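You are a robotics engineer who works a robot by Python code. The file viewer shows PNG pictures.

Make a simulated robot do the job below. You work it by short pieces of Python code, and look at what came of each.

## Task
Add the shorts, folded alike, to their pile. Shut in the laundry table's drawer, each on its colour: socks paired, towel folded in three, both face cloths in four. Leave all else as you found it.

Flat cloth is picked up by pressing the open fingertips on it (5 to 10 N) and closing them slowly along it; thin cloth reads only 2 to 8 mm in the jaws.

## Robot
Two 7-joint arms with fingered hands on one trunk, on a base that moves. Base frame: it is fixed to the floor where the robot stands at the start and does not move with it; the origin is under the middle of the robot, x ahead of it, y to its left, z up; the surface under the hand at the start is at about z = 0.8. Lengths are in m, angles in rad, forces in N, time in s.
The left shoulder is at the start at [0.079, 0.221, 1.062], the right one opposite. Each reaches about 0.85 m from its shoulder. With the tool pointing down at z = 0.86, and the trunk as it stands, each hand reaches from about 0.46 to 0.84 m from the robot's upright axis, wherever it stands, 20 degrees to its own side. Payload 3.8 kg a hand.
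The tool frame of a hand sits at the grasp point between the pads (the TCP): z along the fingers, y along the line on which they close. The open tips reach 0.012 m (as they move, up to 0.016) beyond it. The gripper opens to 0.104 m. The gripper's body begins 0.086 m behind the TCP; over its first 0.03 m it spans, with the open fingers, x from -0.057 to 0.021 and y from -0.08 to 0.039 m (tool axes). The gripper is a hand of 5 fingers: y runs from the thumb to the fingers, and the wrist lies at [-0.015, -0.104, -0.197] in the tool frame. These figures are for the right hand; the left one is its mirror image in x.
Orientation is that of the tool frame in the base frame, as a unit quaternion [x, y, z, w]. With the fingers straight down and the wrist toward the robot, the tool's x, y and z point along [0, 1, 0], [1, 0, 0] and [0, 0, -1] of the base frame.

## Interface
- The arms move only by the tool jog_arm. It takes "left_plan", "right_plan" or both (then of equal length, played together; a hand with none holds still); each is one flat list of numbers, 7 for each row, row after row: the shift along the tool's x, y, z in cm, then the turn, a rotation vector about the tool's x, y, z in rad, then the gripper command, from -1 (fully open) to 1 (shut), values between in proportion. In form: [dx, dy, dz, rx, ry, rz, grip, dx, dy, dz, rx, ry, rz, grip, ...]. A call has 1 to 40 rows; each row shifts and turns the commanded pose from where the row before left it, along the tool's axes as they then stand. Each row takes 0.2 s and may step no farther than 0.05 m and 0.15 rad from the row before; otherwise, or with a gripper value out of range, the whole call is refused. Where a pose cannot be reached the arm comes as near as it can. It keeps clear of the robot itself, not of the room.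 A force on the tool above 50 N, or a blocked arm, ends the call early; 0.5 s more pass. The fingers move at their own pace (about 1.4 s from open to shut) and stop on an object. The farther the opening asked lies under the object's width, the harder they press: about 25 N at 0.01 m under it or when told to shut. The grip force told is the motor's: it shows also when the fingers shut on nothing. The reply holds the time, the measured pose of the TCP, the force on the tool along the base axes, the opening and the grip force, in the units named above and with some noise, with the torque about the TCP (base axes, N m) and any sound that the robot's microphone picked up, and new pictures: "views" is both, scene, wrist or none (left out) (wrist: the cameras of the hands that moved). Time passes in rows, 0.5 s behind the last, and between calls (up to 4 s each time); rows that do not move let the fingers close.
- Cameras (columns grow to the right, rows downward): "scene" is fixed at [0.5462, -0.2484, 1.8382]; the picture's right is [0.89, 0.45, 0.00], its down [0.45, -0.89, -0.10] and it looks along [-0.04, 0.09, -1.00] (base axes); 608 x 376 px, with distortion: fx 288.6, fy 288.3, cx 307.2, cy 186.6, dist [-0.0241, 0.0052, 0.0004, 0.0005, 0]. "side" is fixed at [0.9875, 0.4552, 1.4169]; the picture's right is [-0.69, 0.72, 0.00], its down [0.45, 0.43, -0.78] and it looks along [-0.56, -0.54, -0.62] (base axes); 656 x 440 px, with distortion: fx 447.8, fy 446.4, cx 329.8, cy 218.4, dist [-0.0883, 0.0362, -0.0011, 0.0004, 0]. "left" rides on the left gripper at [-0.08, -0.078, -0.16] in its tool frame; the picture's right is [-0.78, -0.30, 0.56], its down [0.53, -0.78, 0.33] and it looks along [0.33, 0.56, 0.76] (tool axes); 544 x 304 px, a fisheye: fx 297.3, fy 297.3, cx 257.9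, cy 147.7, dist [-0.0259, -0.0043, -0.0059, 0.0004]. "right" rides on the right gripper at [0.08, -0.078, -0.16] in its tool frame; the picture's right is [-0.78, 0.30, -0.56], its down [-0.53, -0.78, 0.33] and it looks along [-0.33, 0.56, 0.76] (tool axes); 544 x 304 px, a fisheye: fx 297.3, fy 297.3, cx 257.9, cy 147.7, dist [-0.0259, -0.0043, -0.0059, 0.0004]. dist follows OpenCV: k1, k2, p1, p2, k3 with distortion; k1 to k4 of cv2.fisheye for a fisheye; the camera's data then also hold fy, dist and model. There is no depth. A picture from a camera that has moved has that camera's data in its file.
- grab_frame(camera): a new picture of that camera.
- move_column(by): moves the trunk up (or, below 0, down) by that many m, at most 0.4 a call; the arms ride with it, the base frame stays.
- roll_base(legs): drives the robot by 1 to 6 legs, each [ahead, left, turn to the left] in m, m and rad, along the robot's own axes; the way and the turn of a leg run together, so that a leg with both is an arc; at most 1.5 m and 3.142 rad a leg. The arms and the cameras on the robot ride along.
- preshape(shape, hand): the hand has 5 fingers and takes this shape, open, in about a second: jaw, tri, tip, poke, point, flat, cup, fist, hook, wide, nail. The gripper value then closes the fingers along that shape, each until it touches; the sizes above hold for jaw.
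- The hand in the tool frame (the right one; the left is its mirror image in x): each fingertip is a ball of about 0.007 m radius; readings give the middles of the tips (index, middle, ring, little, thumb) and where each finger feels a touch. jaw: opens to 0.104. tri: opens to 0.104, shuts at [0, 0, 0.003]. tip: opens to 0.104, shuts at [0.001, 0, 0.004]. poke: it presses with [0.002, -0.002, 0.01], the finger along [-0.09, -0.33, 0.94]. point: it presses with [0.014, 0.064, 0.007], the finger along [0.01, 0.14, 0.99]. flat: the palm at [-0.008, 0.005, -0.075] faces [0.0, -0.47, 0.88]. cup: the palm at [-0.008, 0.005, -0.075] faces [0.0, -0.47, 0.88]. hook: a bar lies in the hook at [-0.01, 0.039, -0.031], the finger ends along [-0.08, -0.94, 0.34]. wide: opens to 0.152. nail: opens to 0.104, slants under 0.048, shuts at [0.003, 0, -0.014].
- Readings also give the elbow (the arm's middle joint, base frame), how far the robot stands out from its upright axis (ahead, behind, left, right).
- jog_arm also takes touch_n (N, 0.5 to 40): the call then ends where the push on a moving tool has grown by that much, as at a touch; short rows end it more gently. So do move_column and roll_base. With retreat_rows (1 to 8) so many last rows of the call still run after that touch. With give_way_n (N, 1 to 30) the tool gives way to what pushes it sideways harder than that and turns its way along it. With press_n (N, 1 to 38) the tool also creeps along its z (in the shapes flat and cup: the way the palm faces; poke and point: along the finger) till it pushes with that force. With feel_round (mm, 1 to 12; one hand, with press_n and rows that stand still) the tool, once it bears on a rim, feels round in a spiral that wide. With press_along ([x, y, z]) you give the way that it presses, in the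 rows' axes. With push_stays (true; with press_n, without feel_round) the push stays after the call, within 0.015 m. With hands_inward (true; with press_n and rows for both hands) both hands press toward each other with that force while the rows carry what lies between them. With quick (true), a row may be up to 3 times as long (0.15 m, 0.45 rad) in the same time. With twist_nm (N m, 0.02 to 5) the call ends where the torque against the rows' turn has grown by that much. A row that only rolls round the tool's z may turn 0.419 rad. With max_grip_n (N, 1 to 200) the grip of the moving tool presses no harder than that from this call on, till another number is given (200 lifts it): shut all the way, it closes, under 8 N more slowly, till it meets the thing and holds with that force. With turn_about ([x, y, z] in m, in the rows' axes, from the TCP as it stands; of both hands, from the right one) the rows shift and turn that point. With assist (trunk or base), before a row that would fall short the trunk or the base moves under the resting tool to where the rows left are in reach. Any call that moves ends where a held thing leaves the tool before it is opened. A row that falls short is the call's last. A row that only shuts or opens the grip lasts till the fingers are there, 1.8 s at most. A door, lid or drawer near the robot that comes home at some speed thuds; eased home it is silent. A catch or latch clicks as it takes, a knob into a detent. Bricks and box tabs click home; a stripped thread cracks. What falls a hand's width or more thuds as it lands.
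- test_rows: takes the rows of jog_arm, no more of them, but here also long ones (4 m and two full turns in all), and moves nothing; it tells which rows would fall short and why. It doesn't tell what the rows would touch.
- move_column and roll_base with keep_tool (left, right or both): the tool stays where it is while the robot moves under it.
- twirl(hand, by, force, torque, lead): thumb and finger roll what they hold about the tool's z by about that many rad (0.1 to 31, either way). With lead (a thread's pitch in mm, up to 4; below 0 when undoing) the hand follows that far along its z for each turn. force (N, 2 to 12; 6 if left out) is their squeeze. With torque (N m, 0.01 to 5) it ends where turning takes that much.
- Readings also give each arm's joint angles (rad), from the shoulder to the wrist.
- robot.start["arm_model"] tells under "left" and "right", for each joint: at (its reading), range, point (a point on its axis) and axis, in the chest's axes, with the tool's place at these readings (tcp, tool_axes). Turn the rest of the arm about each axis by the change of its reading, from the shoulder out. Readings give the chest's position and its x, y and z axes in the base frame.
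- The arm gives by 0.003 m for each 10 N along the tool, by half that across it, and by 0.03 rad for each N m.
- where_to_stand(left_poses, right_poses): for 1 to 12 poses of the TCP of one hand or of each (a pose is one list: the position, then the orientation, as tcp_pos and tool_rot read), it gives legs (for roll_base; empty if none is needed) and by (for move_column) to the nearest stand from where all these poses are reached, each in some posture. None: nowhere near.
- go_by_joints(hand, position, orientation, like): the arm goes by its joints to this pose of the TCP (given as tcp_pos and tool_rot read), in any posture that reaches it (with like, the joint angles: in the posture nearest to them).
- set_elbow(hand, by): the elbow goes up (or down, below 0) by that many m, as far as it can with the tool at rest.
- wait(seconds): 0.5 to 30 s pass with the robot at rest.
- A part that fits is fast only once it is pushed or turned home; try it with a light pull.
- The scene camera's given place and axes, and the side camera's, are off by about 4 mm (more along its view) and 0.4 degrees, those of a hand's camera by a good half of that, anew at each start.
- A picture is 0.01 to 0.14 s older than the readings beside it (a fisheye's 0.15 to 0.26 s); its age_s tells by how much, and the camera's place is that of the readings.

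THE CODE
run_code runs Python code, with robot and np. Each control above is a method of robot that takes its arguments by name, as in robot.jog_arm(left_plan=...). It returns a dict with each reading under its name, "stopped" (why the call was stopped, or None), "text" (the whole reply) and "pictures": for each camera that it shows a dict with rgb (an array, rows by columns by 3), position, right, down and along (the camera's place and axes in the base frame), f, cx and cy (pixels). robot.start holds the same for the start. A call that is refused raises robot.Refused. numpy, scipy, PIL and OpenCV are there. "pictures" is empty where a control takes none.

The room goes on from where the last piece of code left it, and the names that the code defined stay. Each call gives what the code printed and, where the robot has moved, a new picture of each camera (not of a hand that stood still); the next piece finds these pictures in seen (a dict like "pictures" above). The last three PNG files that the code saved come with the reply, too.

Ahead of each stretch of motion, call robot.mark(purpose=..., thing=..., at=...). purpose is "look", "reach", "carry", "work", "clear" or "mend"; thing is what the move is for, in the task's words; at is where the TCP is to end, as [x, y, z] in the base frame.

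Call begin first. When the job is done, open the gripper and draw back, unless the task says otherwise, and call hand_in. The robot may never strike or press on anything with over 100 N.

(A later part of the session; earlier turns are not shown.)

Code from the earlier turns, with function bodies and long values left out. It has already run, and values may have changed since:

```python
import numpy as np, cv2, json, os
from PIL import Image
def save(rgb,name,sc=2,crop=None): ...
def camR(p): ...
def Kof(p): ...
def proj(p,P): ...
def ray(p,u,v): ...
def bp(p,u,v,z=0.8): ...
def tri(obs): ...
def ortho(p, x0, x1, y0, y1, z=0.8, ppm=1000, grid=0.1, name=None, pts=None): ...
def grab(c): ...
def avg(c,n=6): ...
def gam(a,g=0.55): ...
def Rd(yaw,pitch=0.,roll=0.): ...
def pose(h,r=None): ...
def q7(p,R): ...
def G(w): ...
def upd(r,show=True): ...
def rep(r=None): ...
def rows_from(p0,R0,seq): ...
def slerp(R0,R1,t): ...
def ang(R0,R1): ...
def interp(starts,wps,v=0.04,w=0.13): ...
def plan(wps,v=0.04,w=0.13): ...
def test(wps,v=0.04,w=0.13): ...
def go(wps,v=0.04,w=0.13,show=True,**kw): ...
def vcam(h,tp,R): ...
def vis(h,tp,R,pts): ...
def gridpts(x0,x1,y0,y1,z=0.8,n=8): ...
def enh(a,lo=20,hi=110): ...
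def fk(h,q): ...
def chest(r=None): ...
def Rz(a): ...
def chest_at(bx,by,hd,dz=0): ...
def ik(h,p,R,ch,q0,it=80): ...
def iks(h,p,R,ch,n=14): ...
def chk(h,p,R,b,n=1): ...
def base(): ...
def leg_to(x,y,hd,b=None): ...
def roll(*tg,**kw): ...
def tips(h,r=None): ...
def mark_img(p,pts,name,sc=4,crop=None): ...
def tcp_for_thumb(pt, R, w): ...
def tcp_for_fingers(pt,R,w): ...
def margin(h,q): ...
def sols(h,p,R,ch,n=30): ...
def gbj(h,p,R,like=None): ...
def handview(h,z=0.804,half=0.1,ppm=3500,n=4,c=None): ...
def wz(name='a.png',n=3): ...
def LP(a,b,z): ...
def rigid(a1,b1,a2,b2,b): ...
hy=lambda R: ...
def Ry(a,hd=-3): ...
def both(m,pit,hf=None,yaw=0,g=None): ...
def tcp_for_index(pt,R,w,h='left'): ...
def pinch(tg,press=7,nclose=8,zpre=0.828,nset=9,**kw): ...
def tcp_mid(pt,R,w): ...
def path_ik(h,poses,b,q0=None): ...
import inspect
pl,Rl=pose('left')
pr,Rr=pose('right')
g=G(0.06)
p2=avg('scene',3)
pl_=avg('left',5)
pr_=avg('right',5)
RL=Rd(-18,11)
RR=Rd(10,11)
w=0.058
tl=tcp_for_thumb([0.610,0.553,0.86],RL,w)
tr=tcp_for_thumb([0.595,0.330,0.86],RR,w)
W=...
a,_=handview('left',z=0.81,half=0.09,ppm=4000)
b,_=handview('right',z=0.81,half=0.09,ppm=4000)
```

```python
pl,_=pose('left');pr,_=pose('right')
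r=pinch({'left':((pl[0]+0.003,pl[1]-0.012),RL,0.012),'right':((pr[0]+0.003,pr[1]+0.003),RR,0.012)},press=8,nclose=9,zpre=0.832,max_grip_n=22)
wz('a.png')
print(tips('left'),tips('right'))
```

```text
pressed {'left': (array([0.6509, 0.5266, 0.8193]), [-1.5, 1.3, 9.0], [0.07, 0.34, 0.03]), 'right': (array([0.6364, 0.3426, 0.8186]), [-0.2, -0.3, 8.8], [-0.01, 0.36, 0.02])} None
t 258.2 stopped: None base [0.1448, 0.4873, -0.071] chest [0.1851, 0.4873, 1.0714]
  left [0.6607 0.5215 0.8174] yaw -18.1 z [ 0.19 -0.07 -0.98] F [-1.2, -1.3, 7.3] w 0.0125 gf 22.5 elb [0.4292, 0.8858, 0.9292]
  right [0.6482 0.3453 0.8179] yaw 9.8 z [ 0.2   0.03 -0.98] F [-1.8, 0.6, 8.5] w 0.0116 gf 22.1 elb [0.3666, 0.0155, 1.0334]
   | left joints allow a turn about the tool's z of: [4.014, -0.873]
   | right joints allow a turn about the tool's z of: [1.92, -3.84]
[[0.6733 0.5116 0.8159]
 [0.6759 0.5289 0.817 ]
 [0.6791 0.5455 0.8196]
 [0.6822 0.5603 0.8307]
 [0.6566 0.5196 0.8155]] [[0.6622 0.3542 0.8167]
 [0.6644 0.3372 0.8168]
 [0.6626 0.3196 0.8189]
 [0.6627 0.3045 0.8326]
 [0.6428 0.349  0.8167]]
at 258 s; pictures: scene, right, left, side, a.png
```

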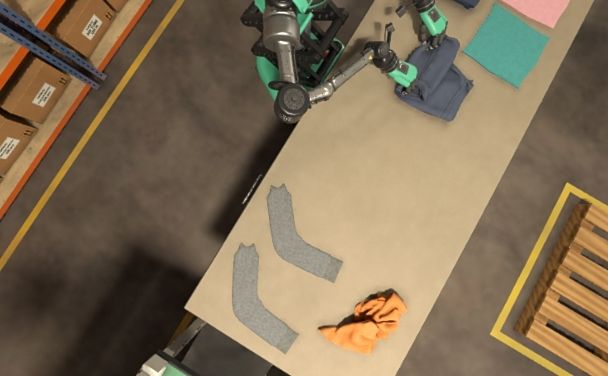

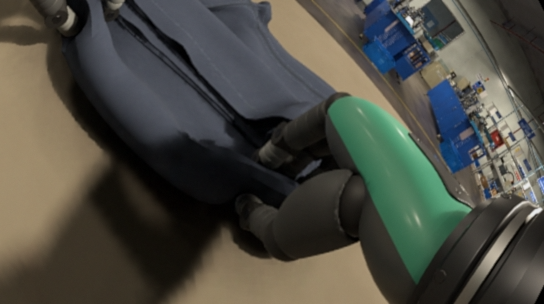

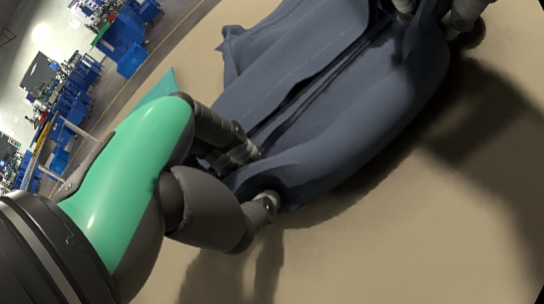

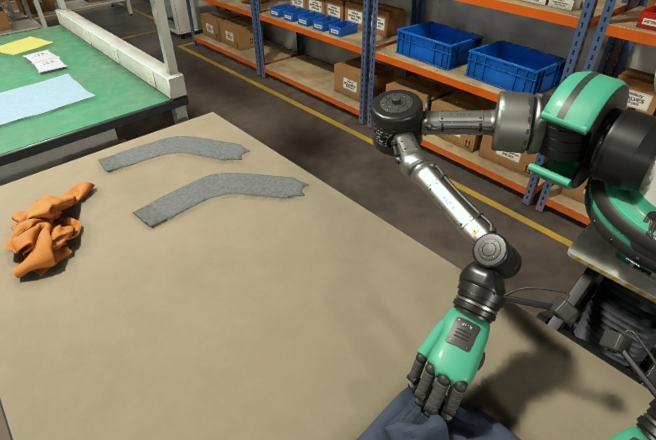

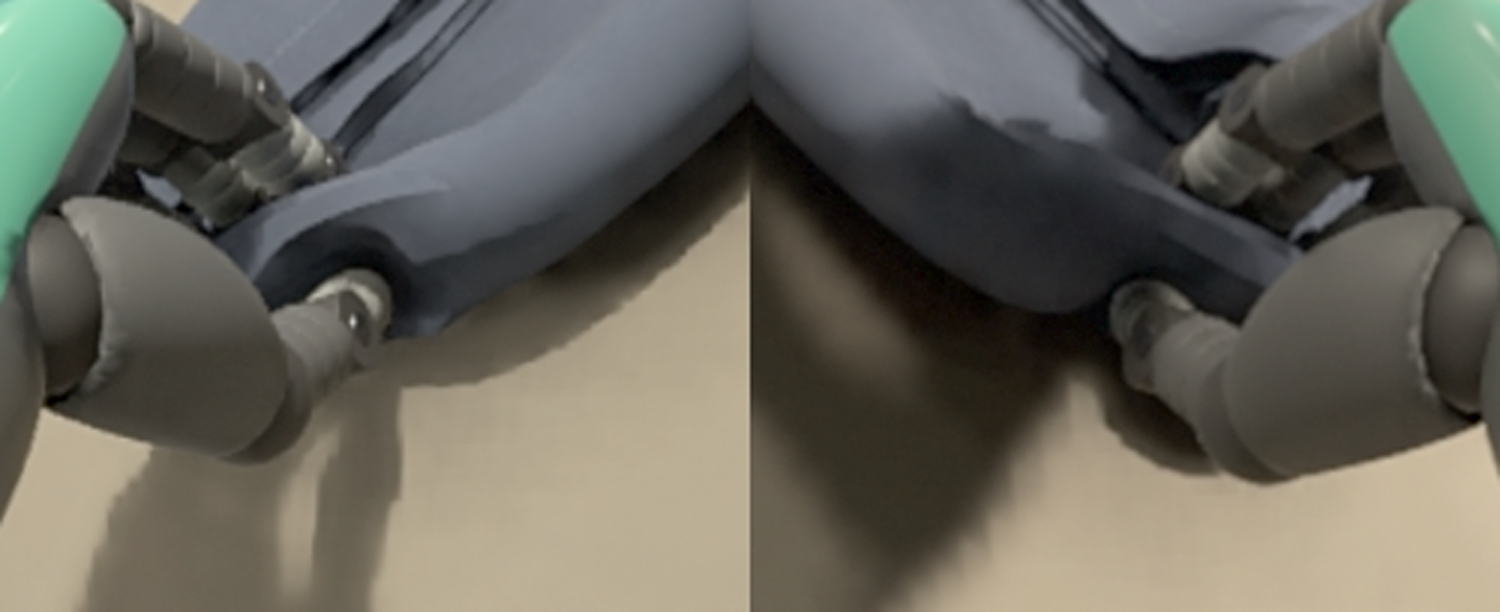

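```python
pl,_=pose('left');pr,_=pose('right')
mid0=(pl+pr)/2; half=(pl-pr)/2; half[2]=0; print(mid0,half)
half=half*(1+0.005/np.linalg.norm(half))
robot.mark(purpose='carry',thing='folded shorts to their pile',at=[0.77,0.885,0.86])
W=[{**both(mid0+[0.003,0,0.025],0,g=1),'n':3},{**both(mid0+[0.04,-0.003,0.13],5,g=1),'n':5}]
r=go(W)
save(gam(np.hstack([avg('left',3)['rgb'],avg('right',3)['rgb']]),0.6),'b.png',1.6)
save(gam(avg('side',3)['rgb'],0.7),'c.png',3,(300,200,656,440))
save(gam(avg('scene',3)['rgb'],0.7),'a.png',5,(360,0,520,140))
```

```text
[0.6544 0.4334 0.8176] [0.0062 0.0881 0.    ]
t 260.3 stopped: None base [0.1448, 0.4874, -0.071] chest [0.1877, 0.4863, 1.0712]
  left [0.7031 0.5245 0.9427] yaw -18.3 z [ 0.25 -0.06 -0.97] F [0.3, -1.3, -1.0] w 0.0083 gf 21.7 elb [0.466, 0.8686, 0.9744]
  right [0.6904 0.3369 0.9407] yaw 10.4 z [ 0.26  0.03 -0.97] F [-0.2, 1.3, -1.0] w 0.0106 gf 22.1 elb [0.3692, 0.0212, 1.0773]
   | left joints allow a turn about the tool's z of: [3.84, -2.094]
   | right joints allow a turn about the tool's z of: [2.094, -3.665]
at 261 s; pictures: scene, right, left, side, b.png, c.png, a.png
```

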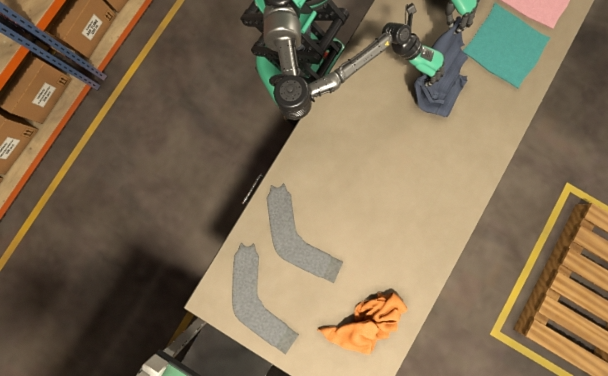

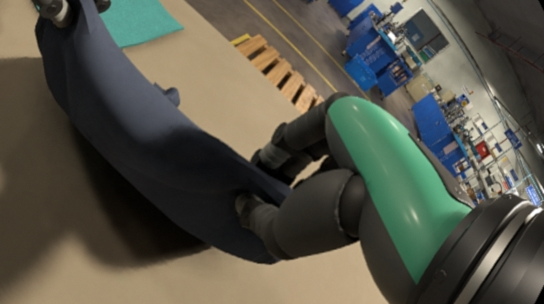

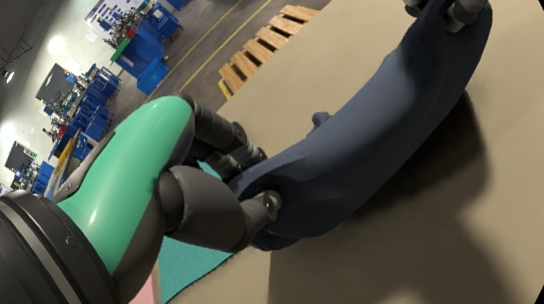

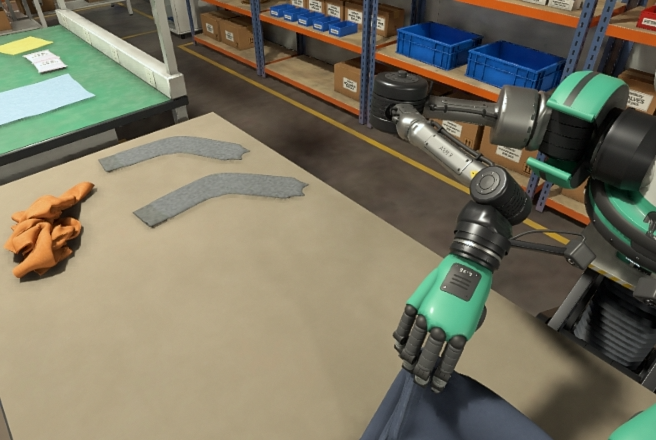

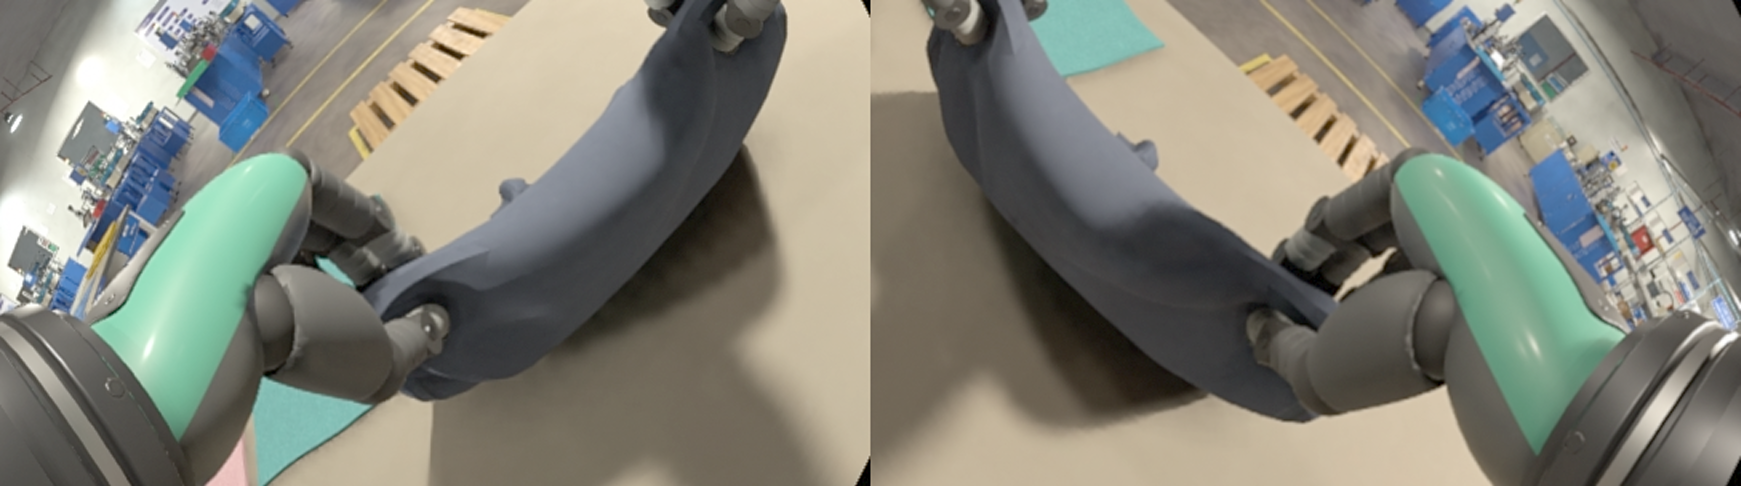

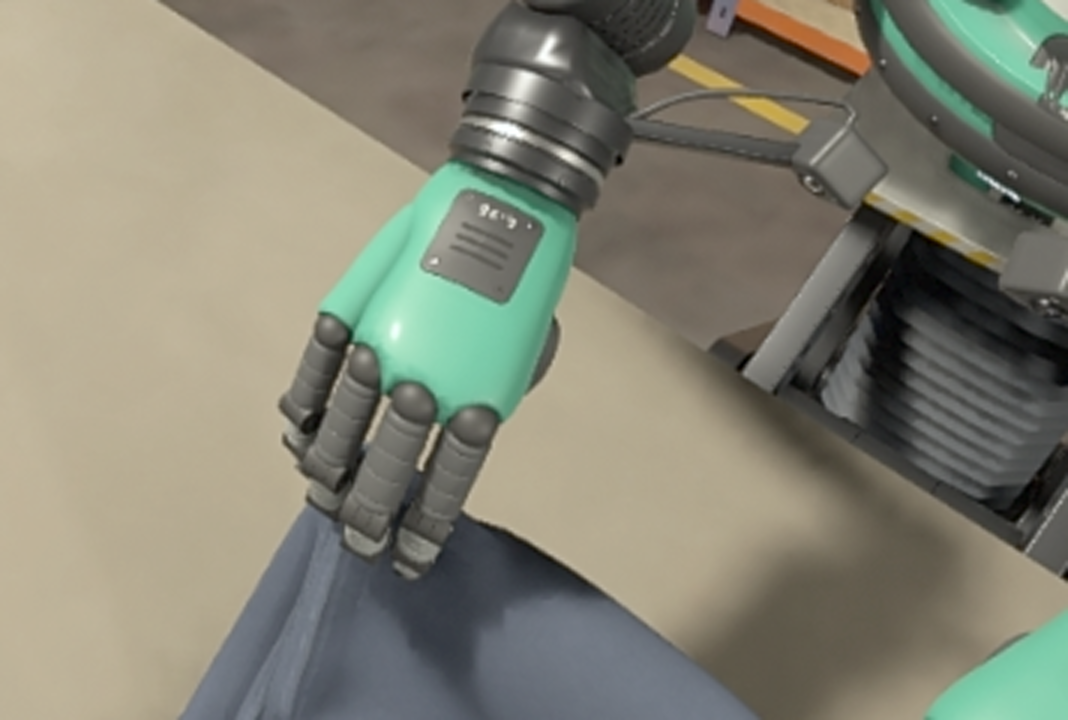

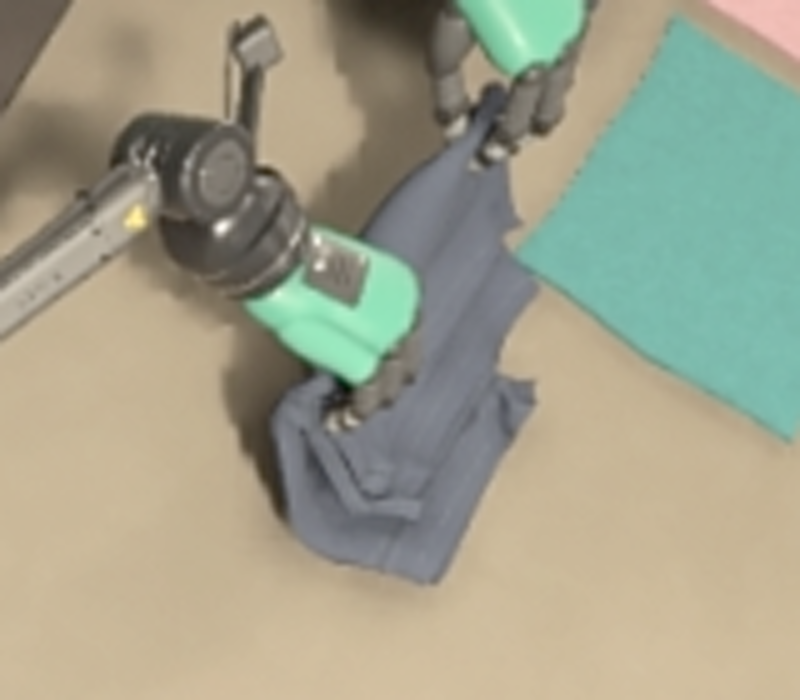

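```python
W=[{**both(mid0+[0.045,-0.003,0.22],14,g=1),'n':4},{**both(mid0+[0.02,0,0.315],25,g=1),'n':5}]
test(W)
r=go(W)
save(gam(np.hstack([avg('left',3)['rgb'],avg('right',3)['rgb']]),0.6),'b.png',1.6)
save(gam(avg('side',3)['rgb'],0.6),'c.png',3,(300,200,656,440))
save(gam(avg('scene',3)['rgb'],0.6),'a.png',5,(360,0,520,140))
```

```text
every row is in reach
left fingertips at the last pose, as now bent (base frame): [[0.693, 0.517, 1.136], [0.695, 0.535, 1.136], [0.695, 0.551, 1.138], [0.692, 0.565, 1.151], [0.677, 0.525, 1.129]]
right fingertips at the last pose, as now bent (base frame): [[0.678, 0.348, 1.137], [0.679, 0.331, 1.139], [0.676, 0.314, 1.14], [0.672, 0.299, 1.152], [0.662, 0.343, 1.13]]
t 262.9 stopped: None base [0.1448, 0.4874, -0.071] chest [0.1867, 0.4864, 1.0709]
  left [0.6813 0.5264 1.1325] yaw -21.3 z [ 0.59 -0.08 -0.81] F [-0.4, -0.4, -1.4] w 0.0071 gf 22.0 elb [0.4933, 0.8552, 1.0375]
  right [0.6638 0.34   1.1329] yaw 12.5 z [ 0.59  0.01 -0.81] F [-1.1, 2.1, -1.6] w 0.0086 gf 21.9 elb [0.3525, 0.013, 1.1295]
   | left joints allow a turn about the tool's z of: [3.84, -1.92]
   | right joints allow a turn about the tool's z of: [1.92, -3.84]
at 266 s; pictures: scene, right, left, side, b.png, c.png, a.png
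```

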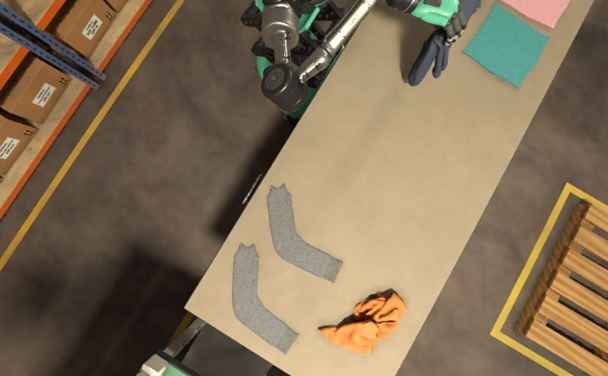

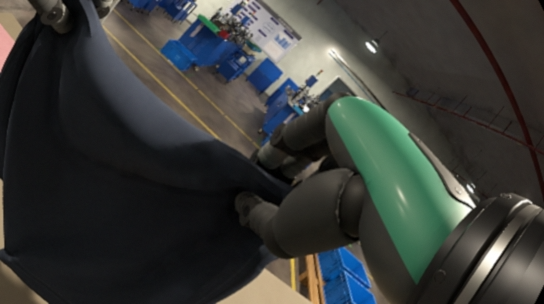

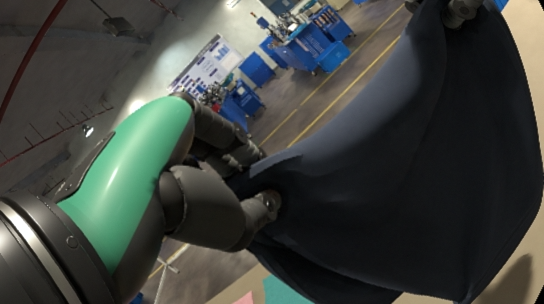

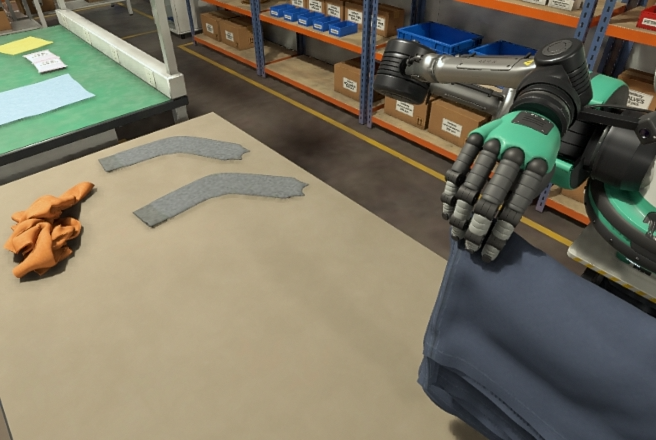

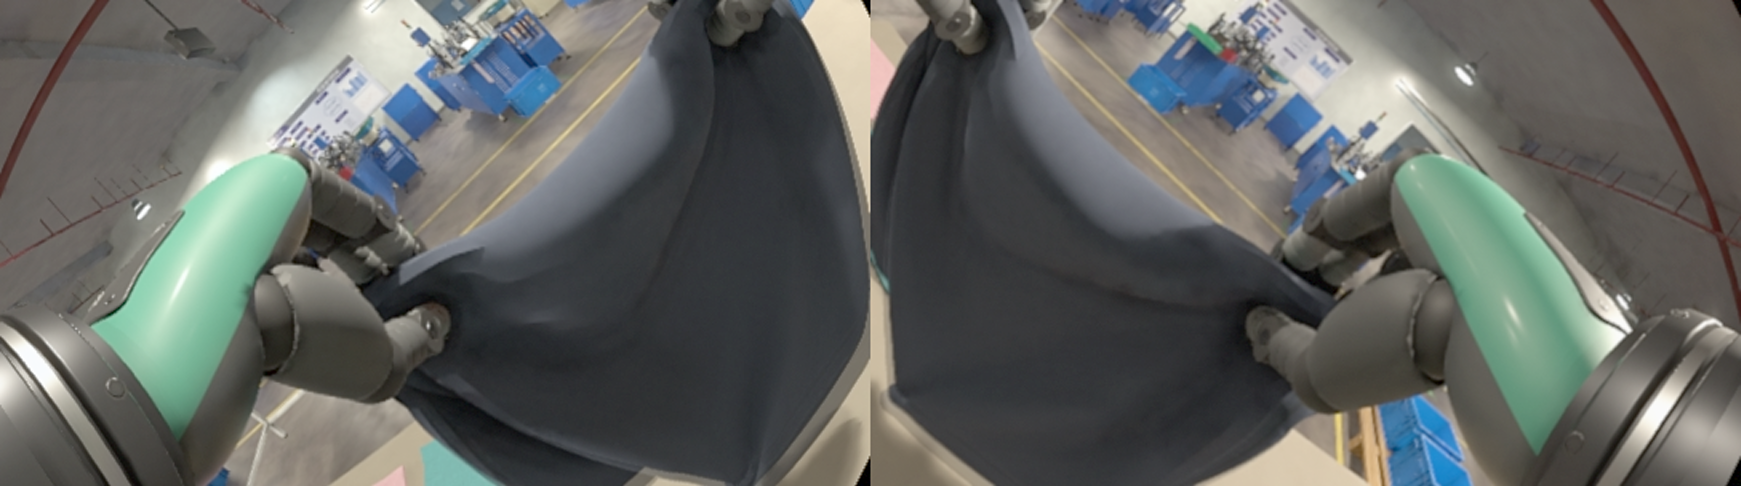

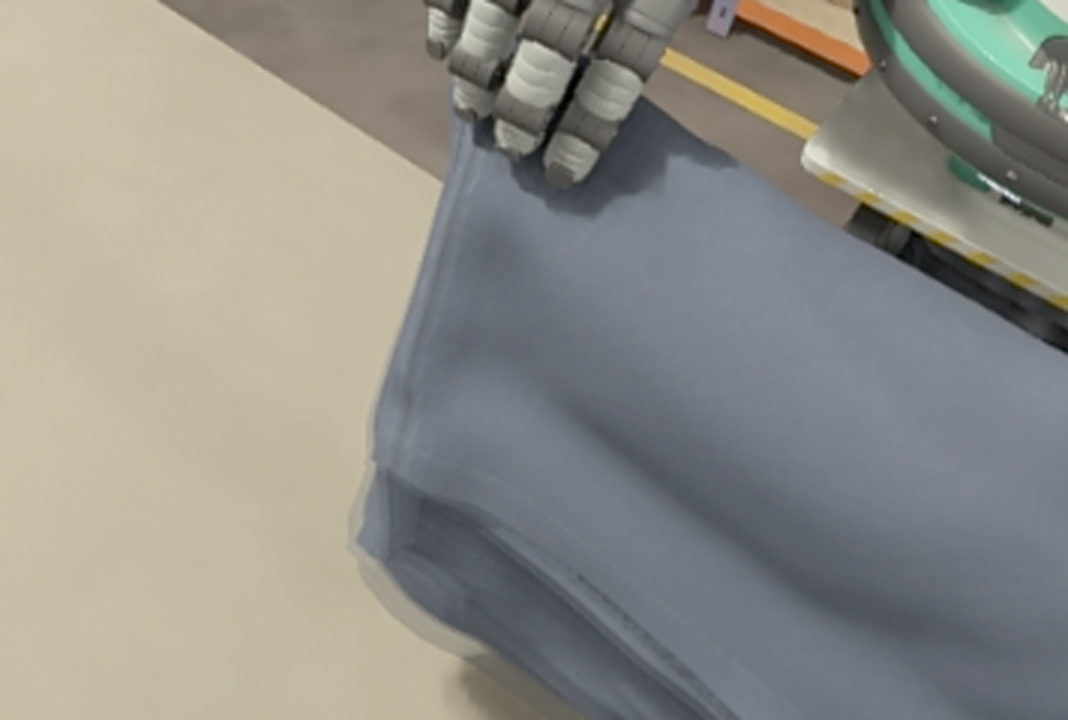

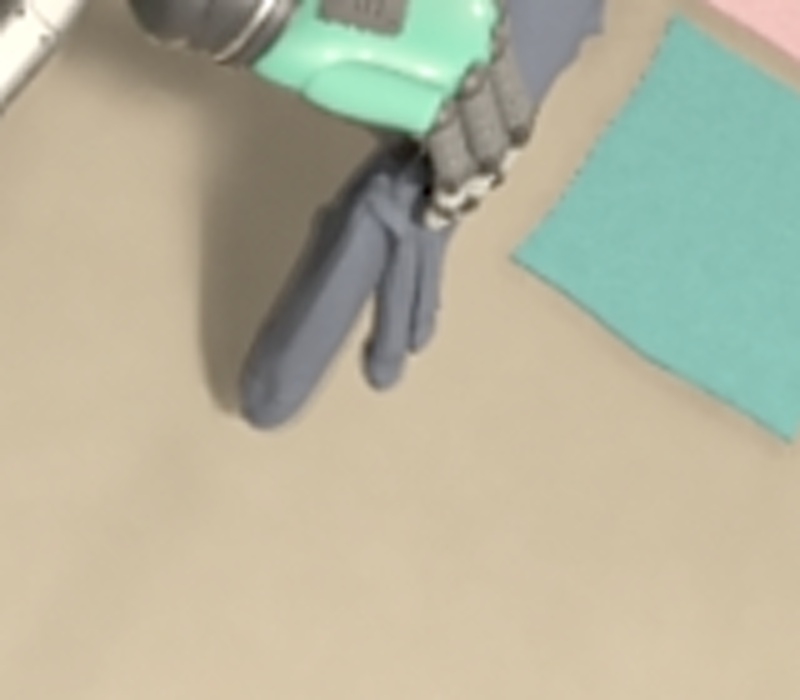

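```python
ps=avg('side',3);pc=avg('scene',3);pl_=avg('left',3);pr_=avg('right',3)
# vertical plane view from the wrist cams
def vplane(p,x,y0,y1,z0,z1,ppm=1800):
    H=int((z1-z0)*ppm);W=int((y1-y0)*ppm)
    zs=z1-(np.arange(H)+.5)/ppm; ys=y1-(np.arange(W)+.5)/ppm
    Z,Y=np.meshgrid(zs,ys,indexing='ij')
    uv=proj(p,np.stack([np.full(Z.size,x),Y.ravel(),Z.ravel()],1)).astype(np.float32).reshape(H,W,2)
    im=gam(cv2.remap(np.ascontiguousarray(p['rgb']),uv[...,0],uv[...,1],cv2.INTER_CUBIC),0.55).copy()
    for z in np.arange(np.ceil(z0/0.05)*0.05,z1,0.05):
        r_=int((z1-z)*ppm);cv2.line(im,(0,r_),(W,r_),(255,255,255),1);cv2.putText(im,'%.2f'%z,(2,r_-2),0,0.45,(255,255,0),1)
    for y in np.arange(np.ceil(y0/0.05)*0.05,y1,0.05):
        c=int((y1-y)*ppm);cv2.line(im,(c,0),(c,H),(255,255,255),1);cv2.putText(im,'%.2f'%y,(c+2,12),0,0.45,(255,255,0),1)
    return im
Image.fromarray(np.hstack([vplane(pl_,0.65,0.22,0.62,0.8,1.18),vplane(pr_,0.65,0.22,0.62,0.8,1.18)])).save('a.png')
save(gam(ps['rgb'],0.6),'c.png',5,(390,300,550,440))
save(gam(pc['rgb'],0.6),'b.png',8,(390,0,490,100))
```

```text
at 266 s; pictures: a.png, c.png, b.png
```

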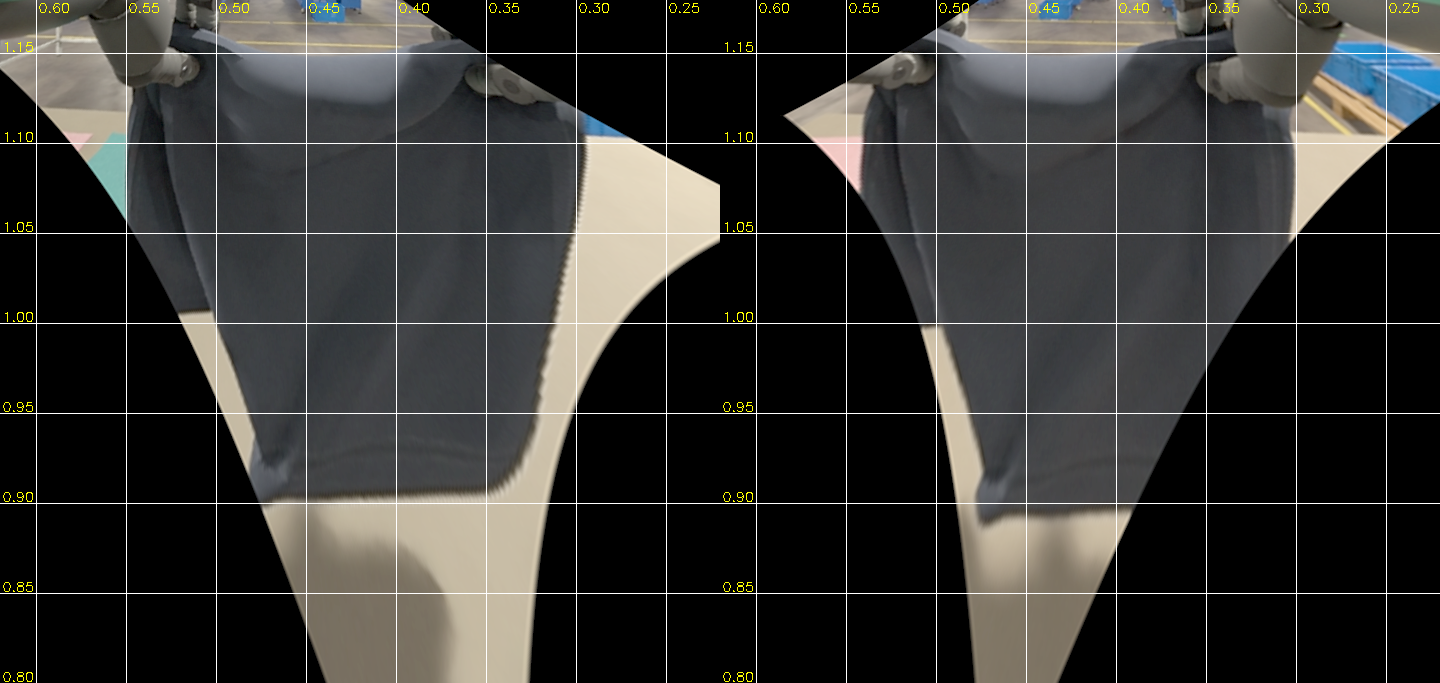

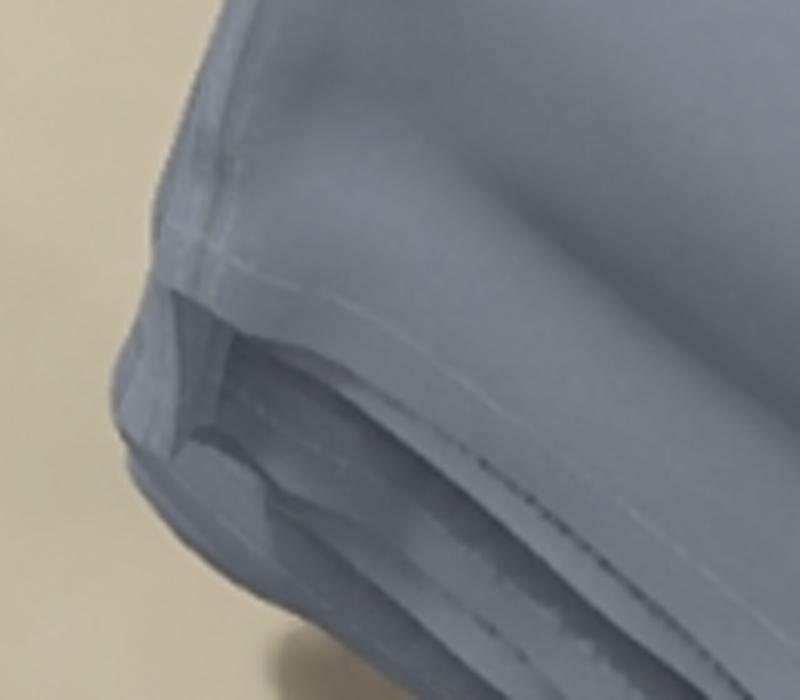

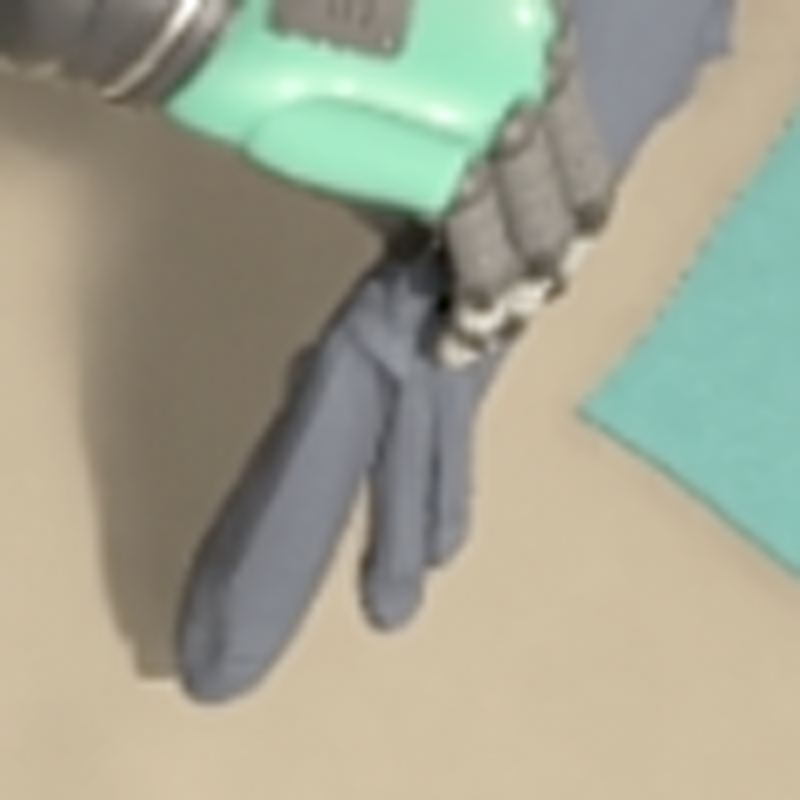

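```python
print('waist R corner',tri([(pc,390+210/8,700/8),(ps,390+135/5,300+480/5)]))
print('hem outer leg',tri([(pc,390+445/8,565/8),(ps,390+175/5,300+292/5)]))
print('hem inner leg',tri([(pc,390+388/8,628/8),(ps,390+178/5,300+455/5)]))
uv=proj(pl_,np.array([[0.65,0.475,0.90],[0.65,0.345,0.908]]));print(uv)
print('waist L',tri([(pl_,*uv[0]),(pr_,*proj(pr_,np.array([[0.65,0.474,0.888]]))[0])]))
print('waist R2',tri([(pl_,*uv[1]),(pc,390+210/8,700/8)]))
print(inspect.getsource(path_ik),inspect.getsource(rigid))
```

```text
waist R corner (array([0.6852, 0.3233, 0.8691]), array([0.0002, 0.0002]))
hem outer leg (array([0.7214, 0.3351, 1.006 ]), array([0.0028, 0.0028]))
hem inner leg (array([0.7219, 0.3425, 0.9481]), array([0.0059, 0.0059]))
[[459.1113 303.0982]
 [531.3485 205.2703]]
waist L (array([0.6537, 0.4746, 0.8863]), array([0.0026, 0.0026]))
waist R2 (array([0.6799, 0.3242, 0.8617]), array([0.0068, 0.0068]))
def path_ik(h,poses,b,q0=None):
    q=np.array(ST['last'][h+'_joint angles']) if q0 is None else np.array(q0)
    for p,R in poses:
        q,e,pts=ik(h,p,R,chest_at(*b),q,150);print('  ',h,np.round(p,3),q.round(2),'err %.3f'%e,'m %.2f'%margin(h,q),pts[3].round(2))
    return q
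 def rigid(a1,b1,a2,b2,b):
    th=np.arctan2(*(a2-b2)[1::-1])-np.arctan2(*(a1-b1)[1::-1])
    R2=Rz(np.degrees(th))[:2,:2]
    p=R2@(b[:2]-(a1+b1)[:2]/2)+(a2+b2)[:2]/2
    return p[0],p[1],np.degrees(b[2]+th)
at 266 s; pictures: none, as the robot has not moved
```

```python
pl,_=pose('left');pr,_=pose('right');m=(pl+pr)/2
u=np.array([0.996,-0.087,0]);n_p=np.array([0.087,0.996,0])
E=np.array([0.757,0.886,0.865]); S=E-u*0.295
hv=(pl-pr)/2; print(np.degrees(np.arctan2(hv[0],hv[1])))
h2=Rz(-1)@hv
tg=rigid(pl,pr,S+u*0.04+h2,S+u*0.04-h2,base());print(tg)
def lay(xr,zr,pit): 
    q=S+u*xr; q[2]=0.83+zr; return both(q,pit,yaw=-2,g=1)
pts=[(0.02,0.275,15),(0.06,0.235,8),(0.125,0.185,0),(0.18,0.158,-6),(0.225,0.13,-9),(0.258,0.10,-11),(0.28,0.068,-11),(0.295,0.035,-11)]
for h in('left','right'): path_ik(h,[lay(*q)[h][:2] for q in pts],tg)
```

```text
5.363442516363332
(np.float64(-0.0237037006898847), np.float64(0.9715872525747525), np.float64(-5.06800034542882))
   left [0.493 1.003 1.105] [ 1.62  0.67 -0.75  2.23  0.83 -1.72  0.85] err 0.000 m 0.28 [0.33 1.33 1.04]
   left [0.533 0.999 1.065] [ 1.57  0.65 -0.8   2.08  0.84 -1.64  0.79] err 0.000 m 0.36 [0.33 1.32 1.02]
   left [0.598 0.994 1.015] [ 1.54  0.57 -0.86  1.79  0.85 -1.53  0.67] err 0.000 m 0.48 [0.34 1.3  1.01]
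   left [0.652 0.989 0.988] [ 1.58  0.45 -0.9   1.47  0.89 -1.46  0.53] err 0.000 m 0.55 [0.35 1.27 1.02]
   left [0.697 0.985 0.96 ] [ 1.62  0.34 -0.92  1.17  0.9  -1.37  0.4 ] err 0.000 m 0.64 [0.36 1.23 1.02]
   left [0.73  0.982 0.93 ] [ 1.65  0.23 -0.93  0.9   0.91 -1.27  0.28] err 0.000 m 0.63 [0.37 1.2  1.03]
   left [0.752 0.98  0.898] [ 1.65  0.14 -0.94  0.69  0.92 -1.16  0.19] err 0.000 m 0.54 [0.37 1.18 1.03]
   left [0.767 0.979 0.865] [ 1.67  0.04 -0.93  0.46  0.93 -1.04  0.09] err 0.000 m 0.42 [0.37 1.15 1.04]
   right [0.473 0.817 1.105] [ 2.18  1.02 -1.32  2.27  1.11 -1.36  1.06] err 0.000 m 0.24 [0.18 0.5  1.13]
   right [0.513 0.814 1.065] [ 2.11  0.96 -1.39  2.12  1.12 -1.3   0.99] err 0.000 m 0.39 [0.2  0.51 1.12]
   right [0.578 0.808 1.015] [ 2.03  0.83 -1.45  1.84  1.17 -1.21  0.86] err 0.000 m 0.68 [0.23 0.53 1.11]
   right [0.633 0.803 0.988] [ 1.98  0.67 -1.48  1.52  1.26 -1.17  0.69] err 0.000 m 0.84 [0.26 0.56 1.11]
   right [0.677 0.799 0.96 ] [ 1.94  0.53 -1.49  1.23  1.32 -1.12  0.54] err 0.000 m 0.89 [0.29 0.6  1.1 ]
   right [0.71  0.796 0.93 ] [ 1.89  0.4  -1.49  0.97  1.36 -1.08  0.4 ] err 0.000 m 0.80 [0.31 0.63 1.08]
   right [0.732 0.795 0.898] [ 1.84  0.31 -1.49  0.79  1.38 -1.01  0.31] err 0.000 m 0.71 [0.32 0.66 1.07]
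   right [0.747 0.793 0.865] [ 1.79  0.22 -1.48  0.61  1.4  -0.95  0.21] err 0.000 m 0.58 [0.32 0.68 1.06]
at 266 s; pictures: none, as the robot has not moved
```

```python
r=roll((-0.012,0.970,-5.1))
pl_=avg('left',3);pr_=avg('right',3)
a=ortho(pl_,0.40,1.0,0.62,1.15,z=0.825,ppm=1400,grid=0.05);b=ortho(pr_,0.40,1.0,0.62,1.15,z=0.825,ppm=1400,grid=0.05)
Image.fromarray(gam(np.hstack([a,b]),0.65)).save('a.png')
```

```text
t 269.8 stopped: None base [-0.0162, 0.9714, -0.097] chest [0.0263, 0.9665, 1.0709]
  left [0.5221 0.9951 1.1321] yaw -22.7 z [ 0.58 -0.1  -0.81] F [0.4, -0.5, -1.3] w 0.0071 gf 21.9 elb [0.3438, 1.3258, 1.0381]
  right [0.4994 0.8086 1.1327] yaw 11.1 z [ 0.59 -0.01 -0.81] F [0.0, 1.0, -2.0] w 0.0086 gf 21.8 elb [0.1799, 0.4927, 1.1294]
at 271 s; pictures: scene, right, left, side, a.png
```

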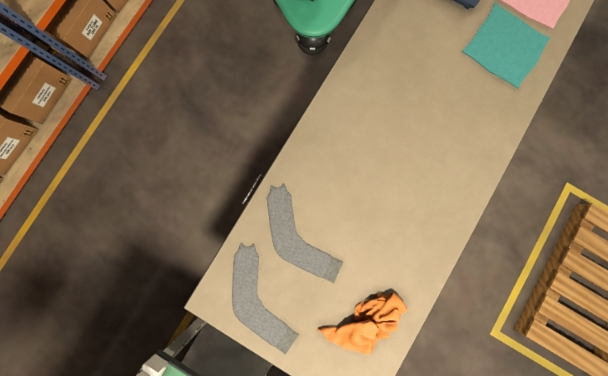

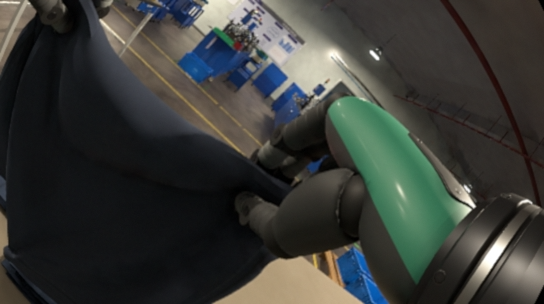

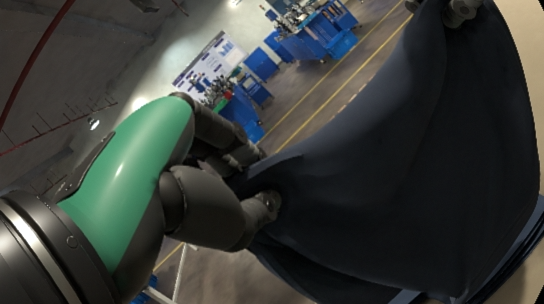

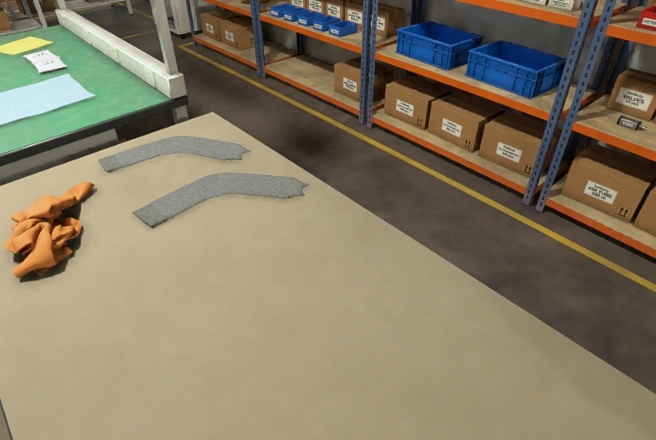

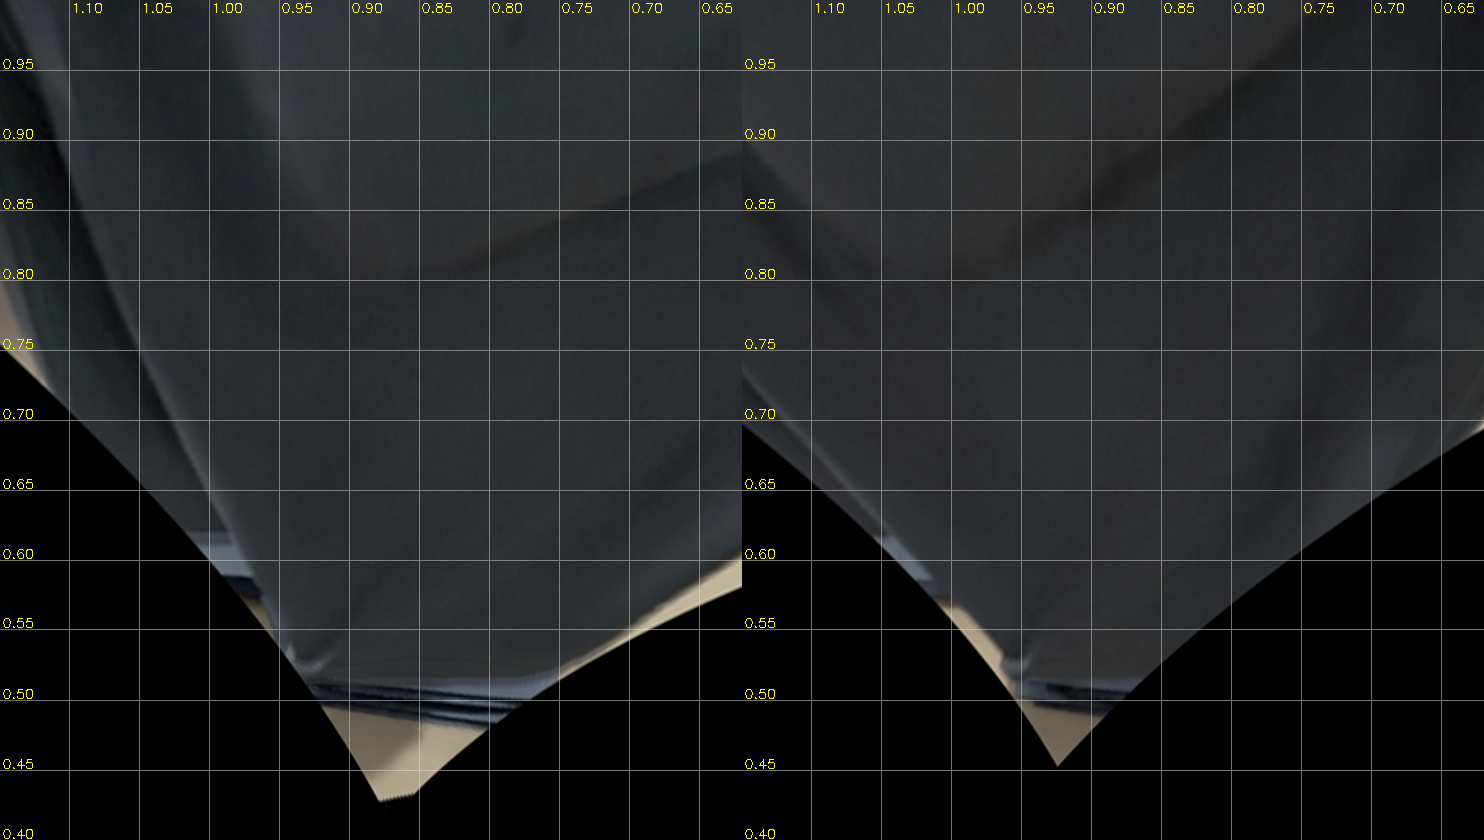

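```python
robot.mark(purpose='carry',thing='folded shorts onto their pile',at=[0.767,0.979,0.865])
pts=[(0.024,0.275,15),(0.05,0.243,9),(0.115,0.192,1),(0.175,0.16,-6),(0.222,0.128,-9)]
W=[{**lay(*q),'n':3} for q in pts]
r=go(W)
pl_=avg('left',3);pr_=avg('right',3)
save(gam(np.hstack([pl_['rgb'],pr_['rgb']]),0.6),'b.png',1.6)
```

```text
t 274.4 stopped: None base [-0.0162, 0.9712, -0.097] chest [0.0254, 0.9656, 1.0723]
  left [0.6917 0.9842 0.9564] yaw -19.8 z [ 0.02 -0.05 -1.  ] F [1.0, 0.3, -1.2] w 0.0064 gf 22.1 elb [0.3714, 1.2474, 1.0119]
  right [0.6752 0.8001 0.9568] yaw 7.9 z [ 0.04  0.04 -1.  ] F [0.5, 0.2, -0.5] w 0.0041 gf 21.8 elb [0.2925, 0.5895, 1.0951]
   | left joints allow a turn about the tool's z of: [1.047, -1.396]
   | right joints allow a turn about the tool's z of: [1.571, -1.047]
at 275 s; pictures: scene, right, left, side, b.png
```

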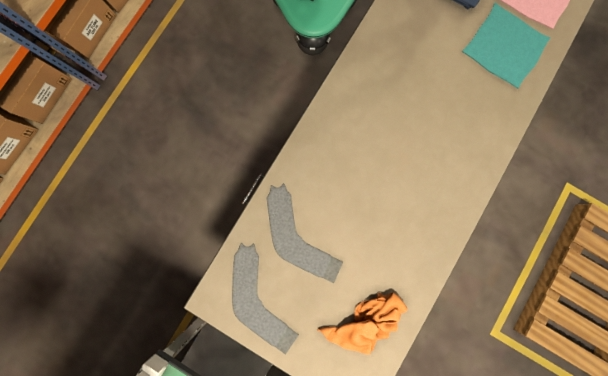

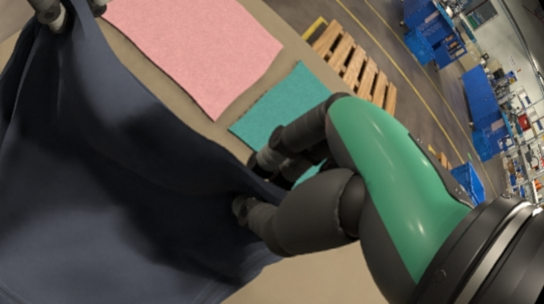

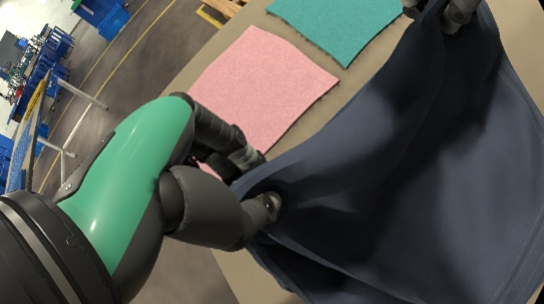

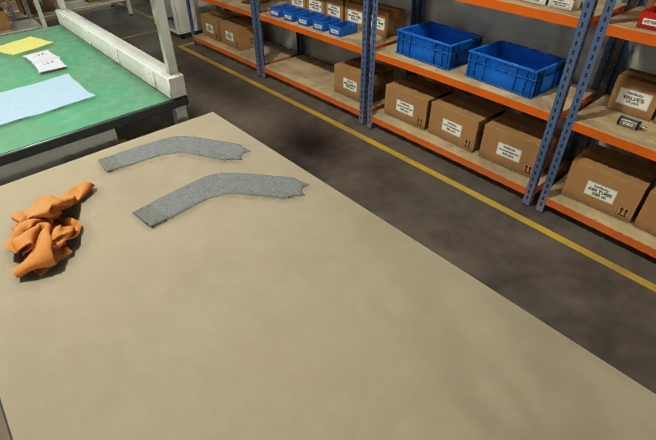

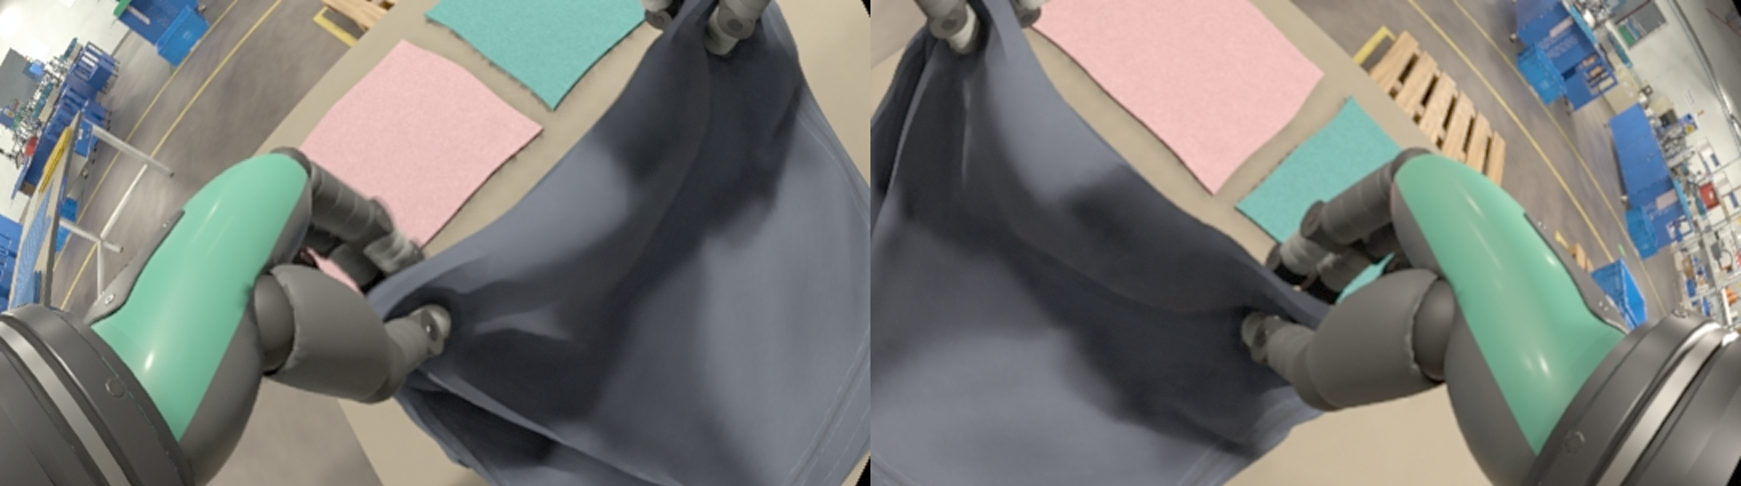

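```python
a=ortho(pl_,0.45,1.15,0.62,1.15,z=0.84,ppm=1400,grid=0.05);b=ortho(pr_,0.45,1.15,0.62,1.15,z=0.84,ppm=1400,grid=0.05)
Image.fromarray(gam(np.hstack([a,b]),0.6)).save('a.png')
PINKPIC=(pl_,pr_)
```

```text
at 275 s; pictures: a.png
```

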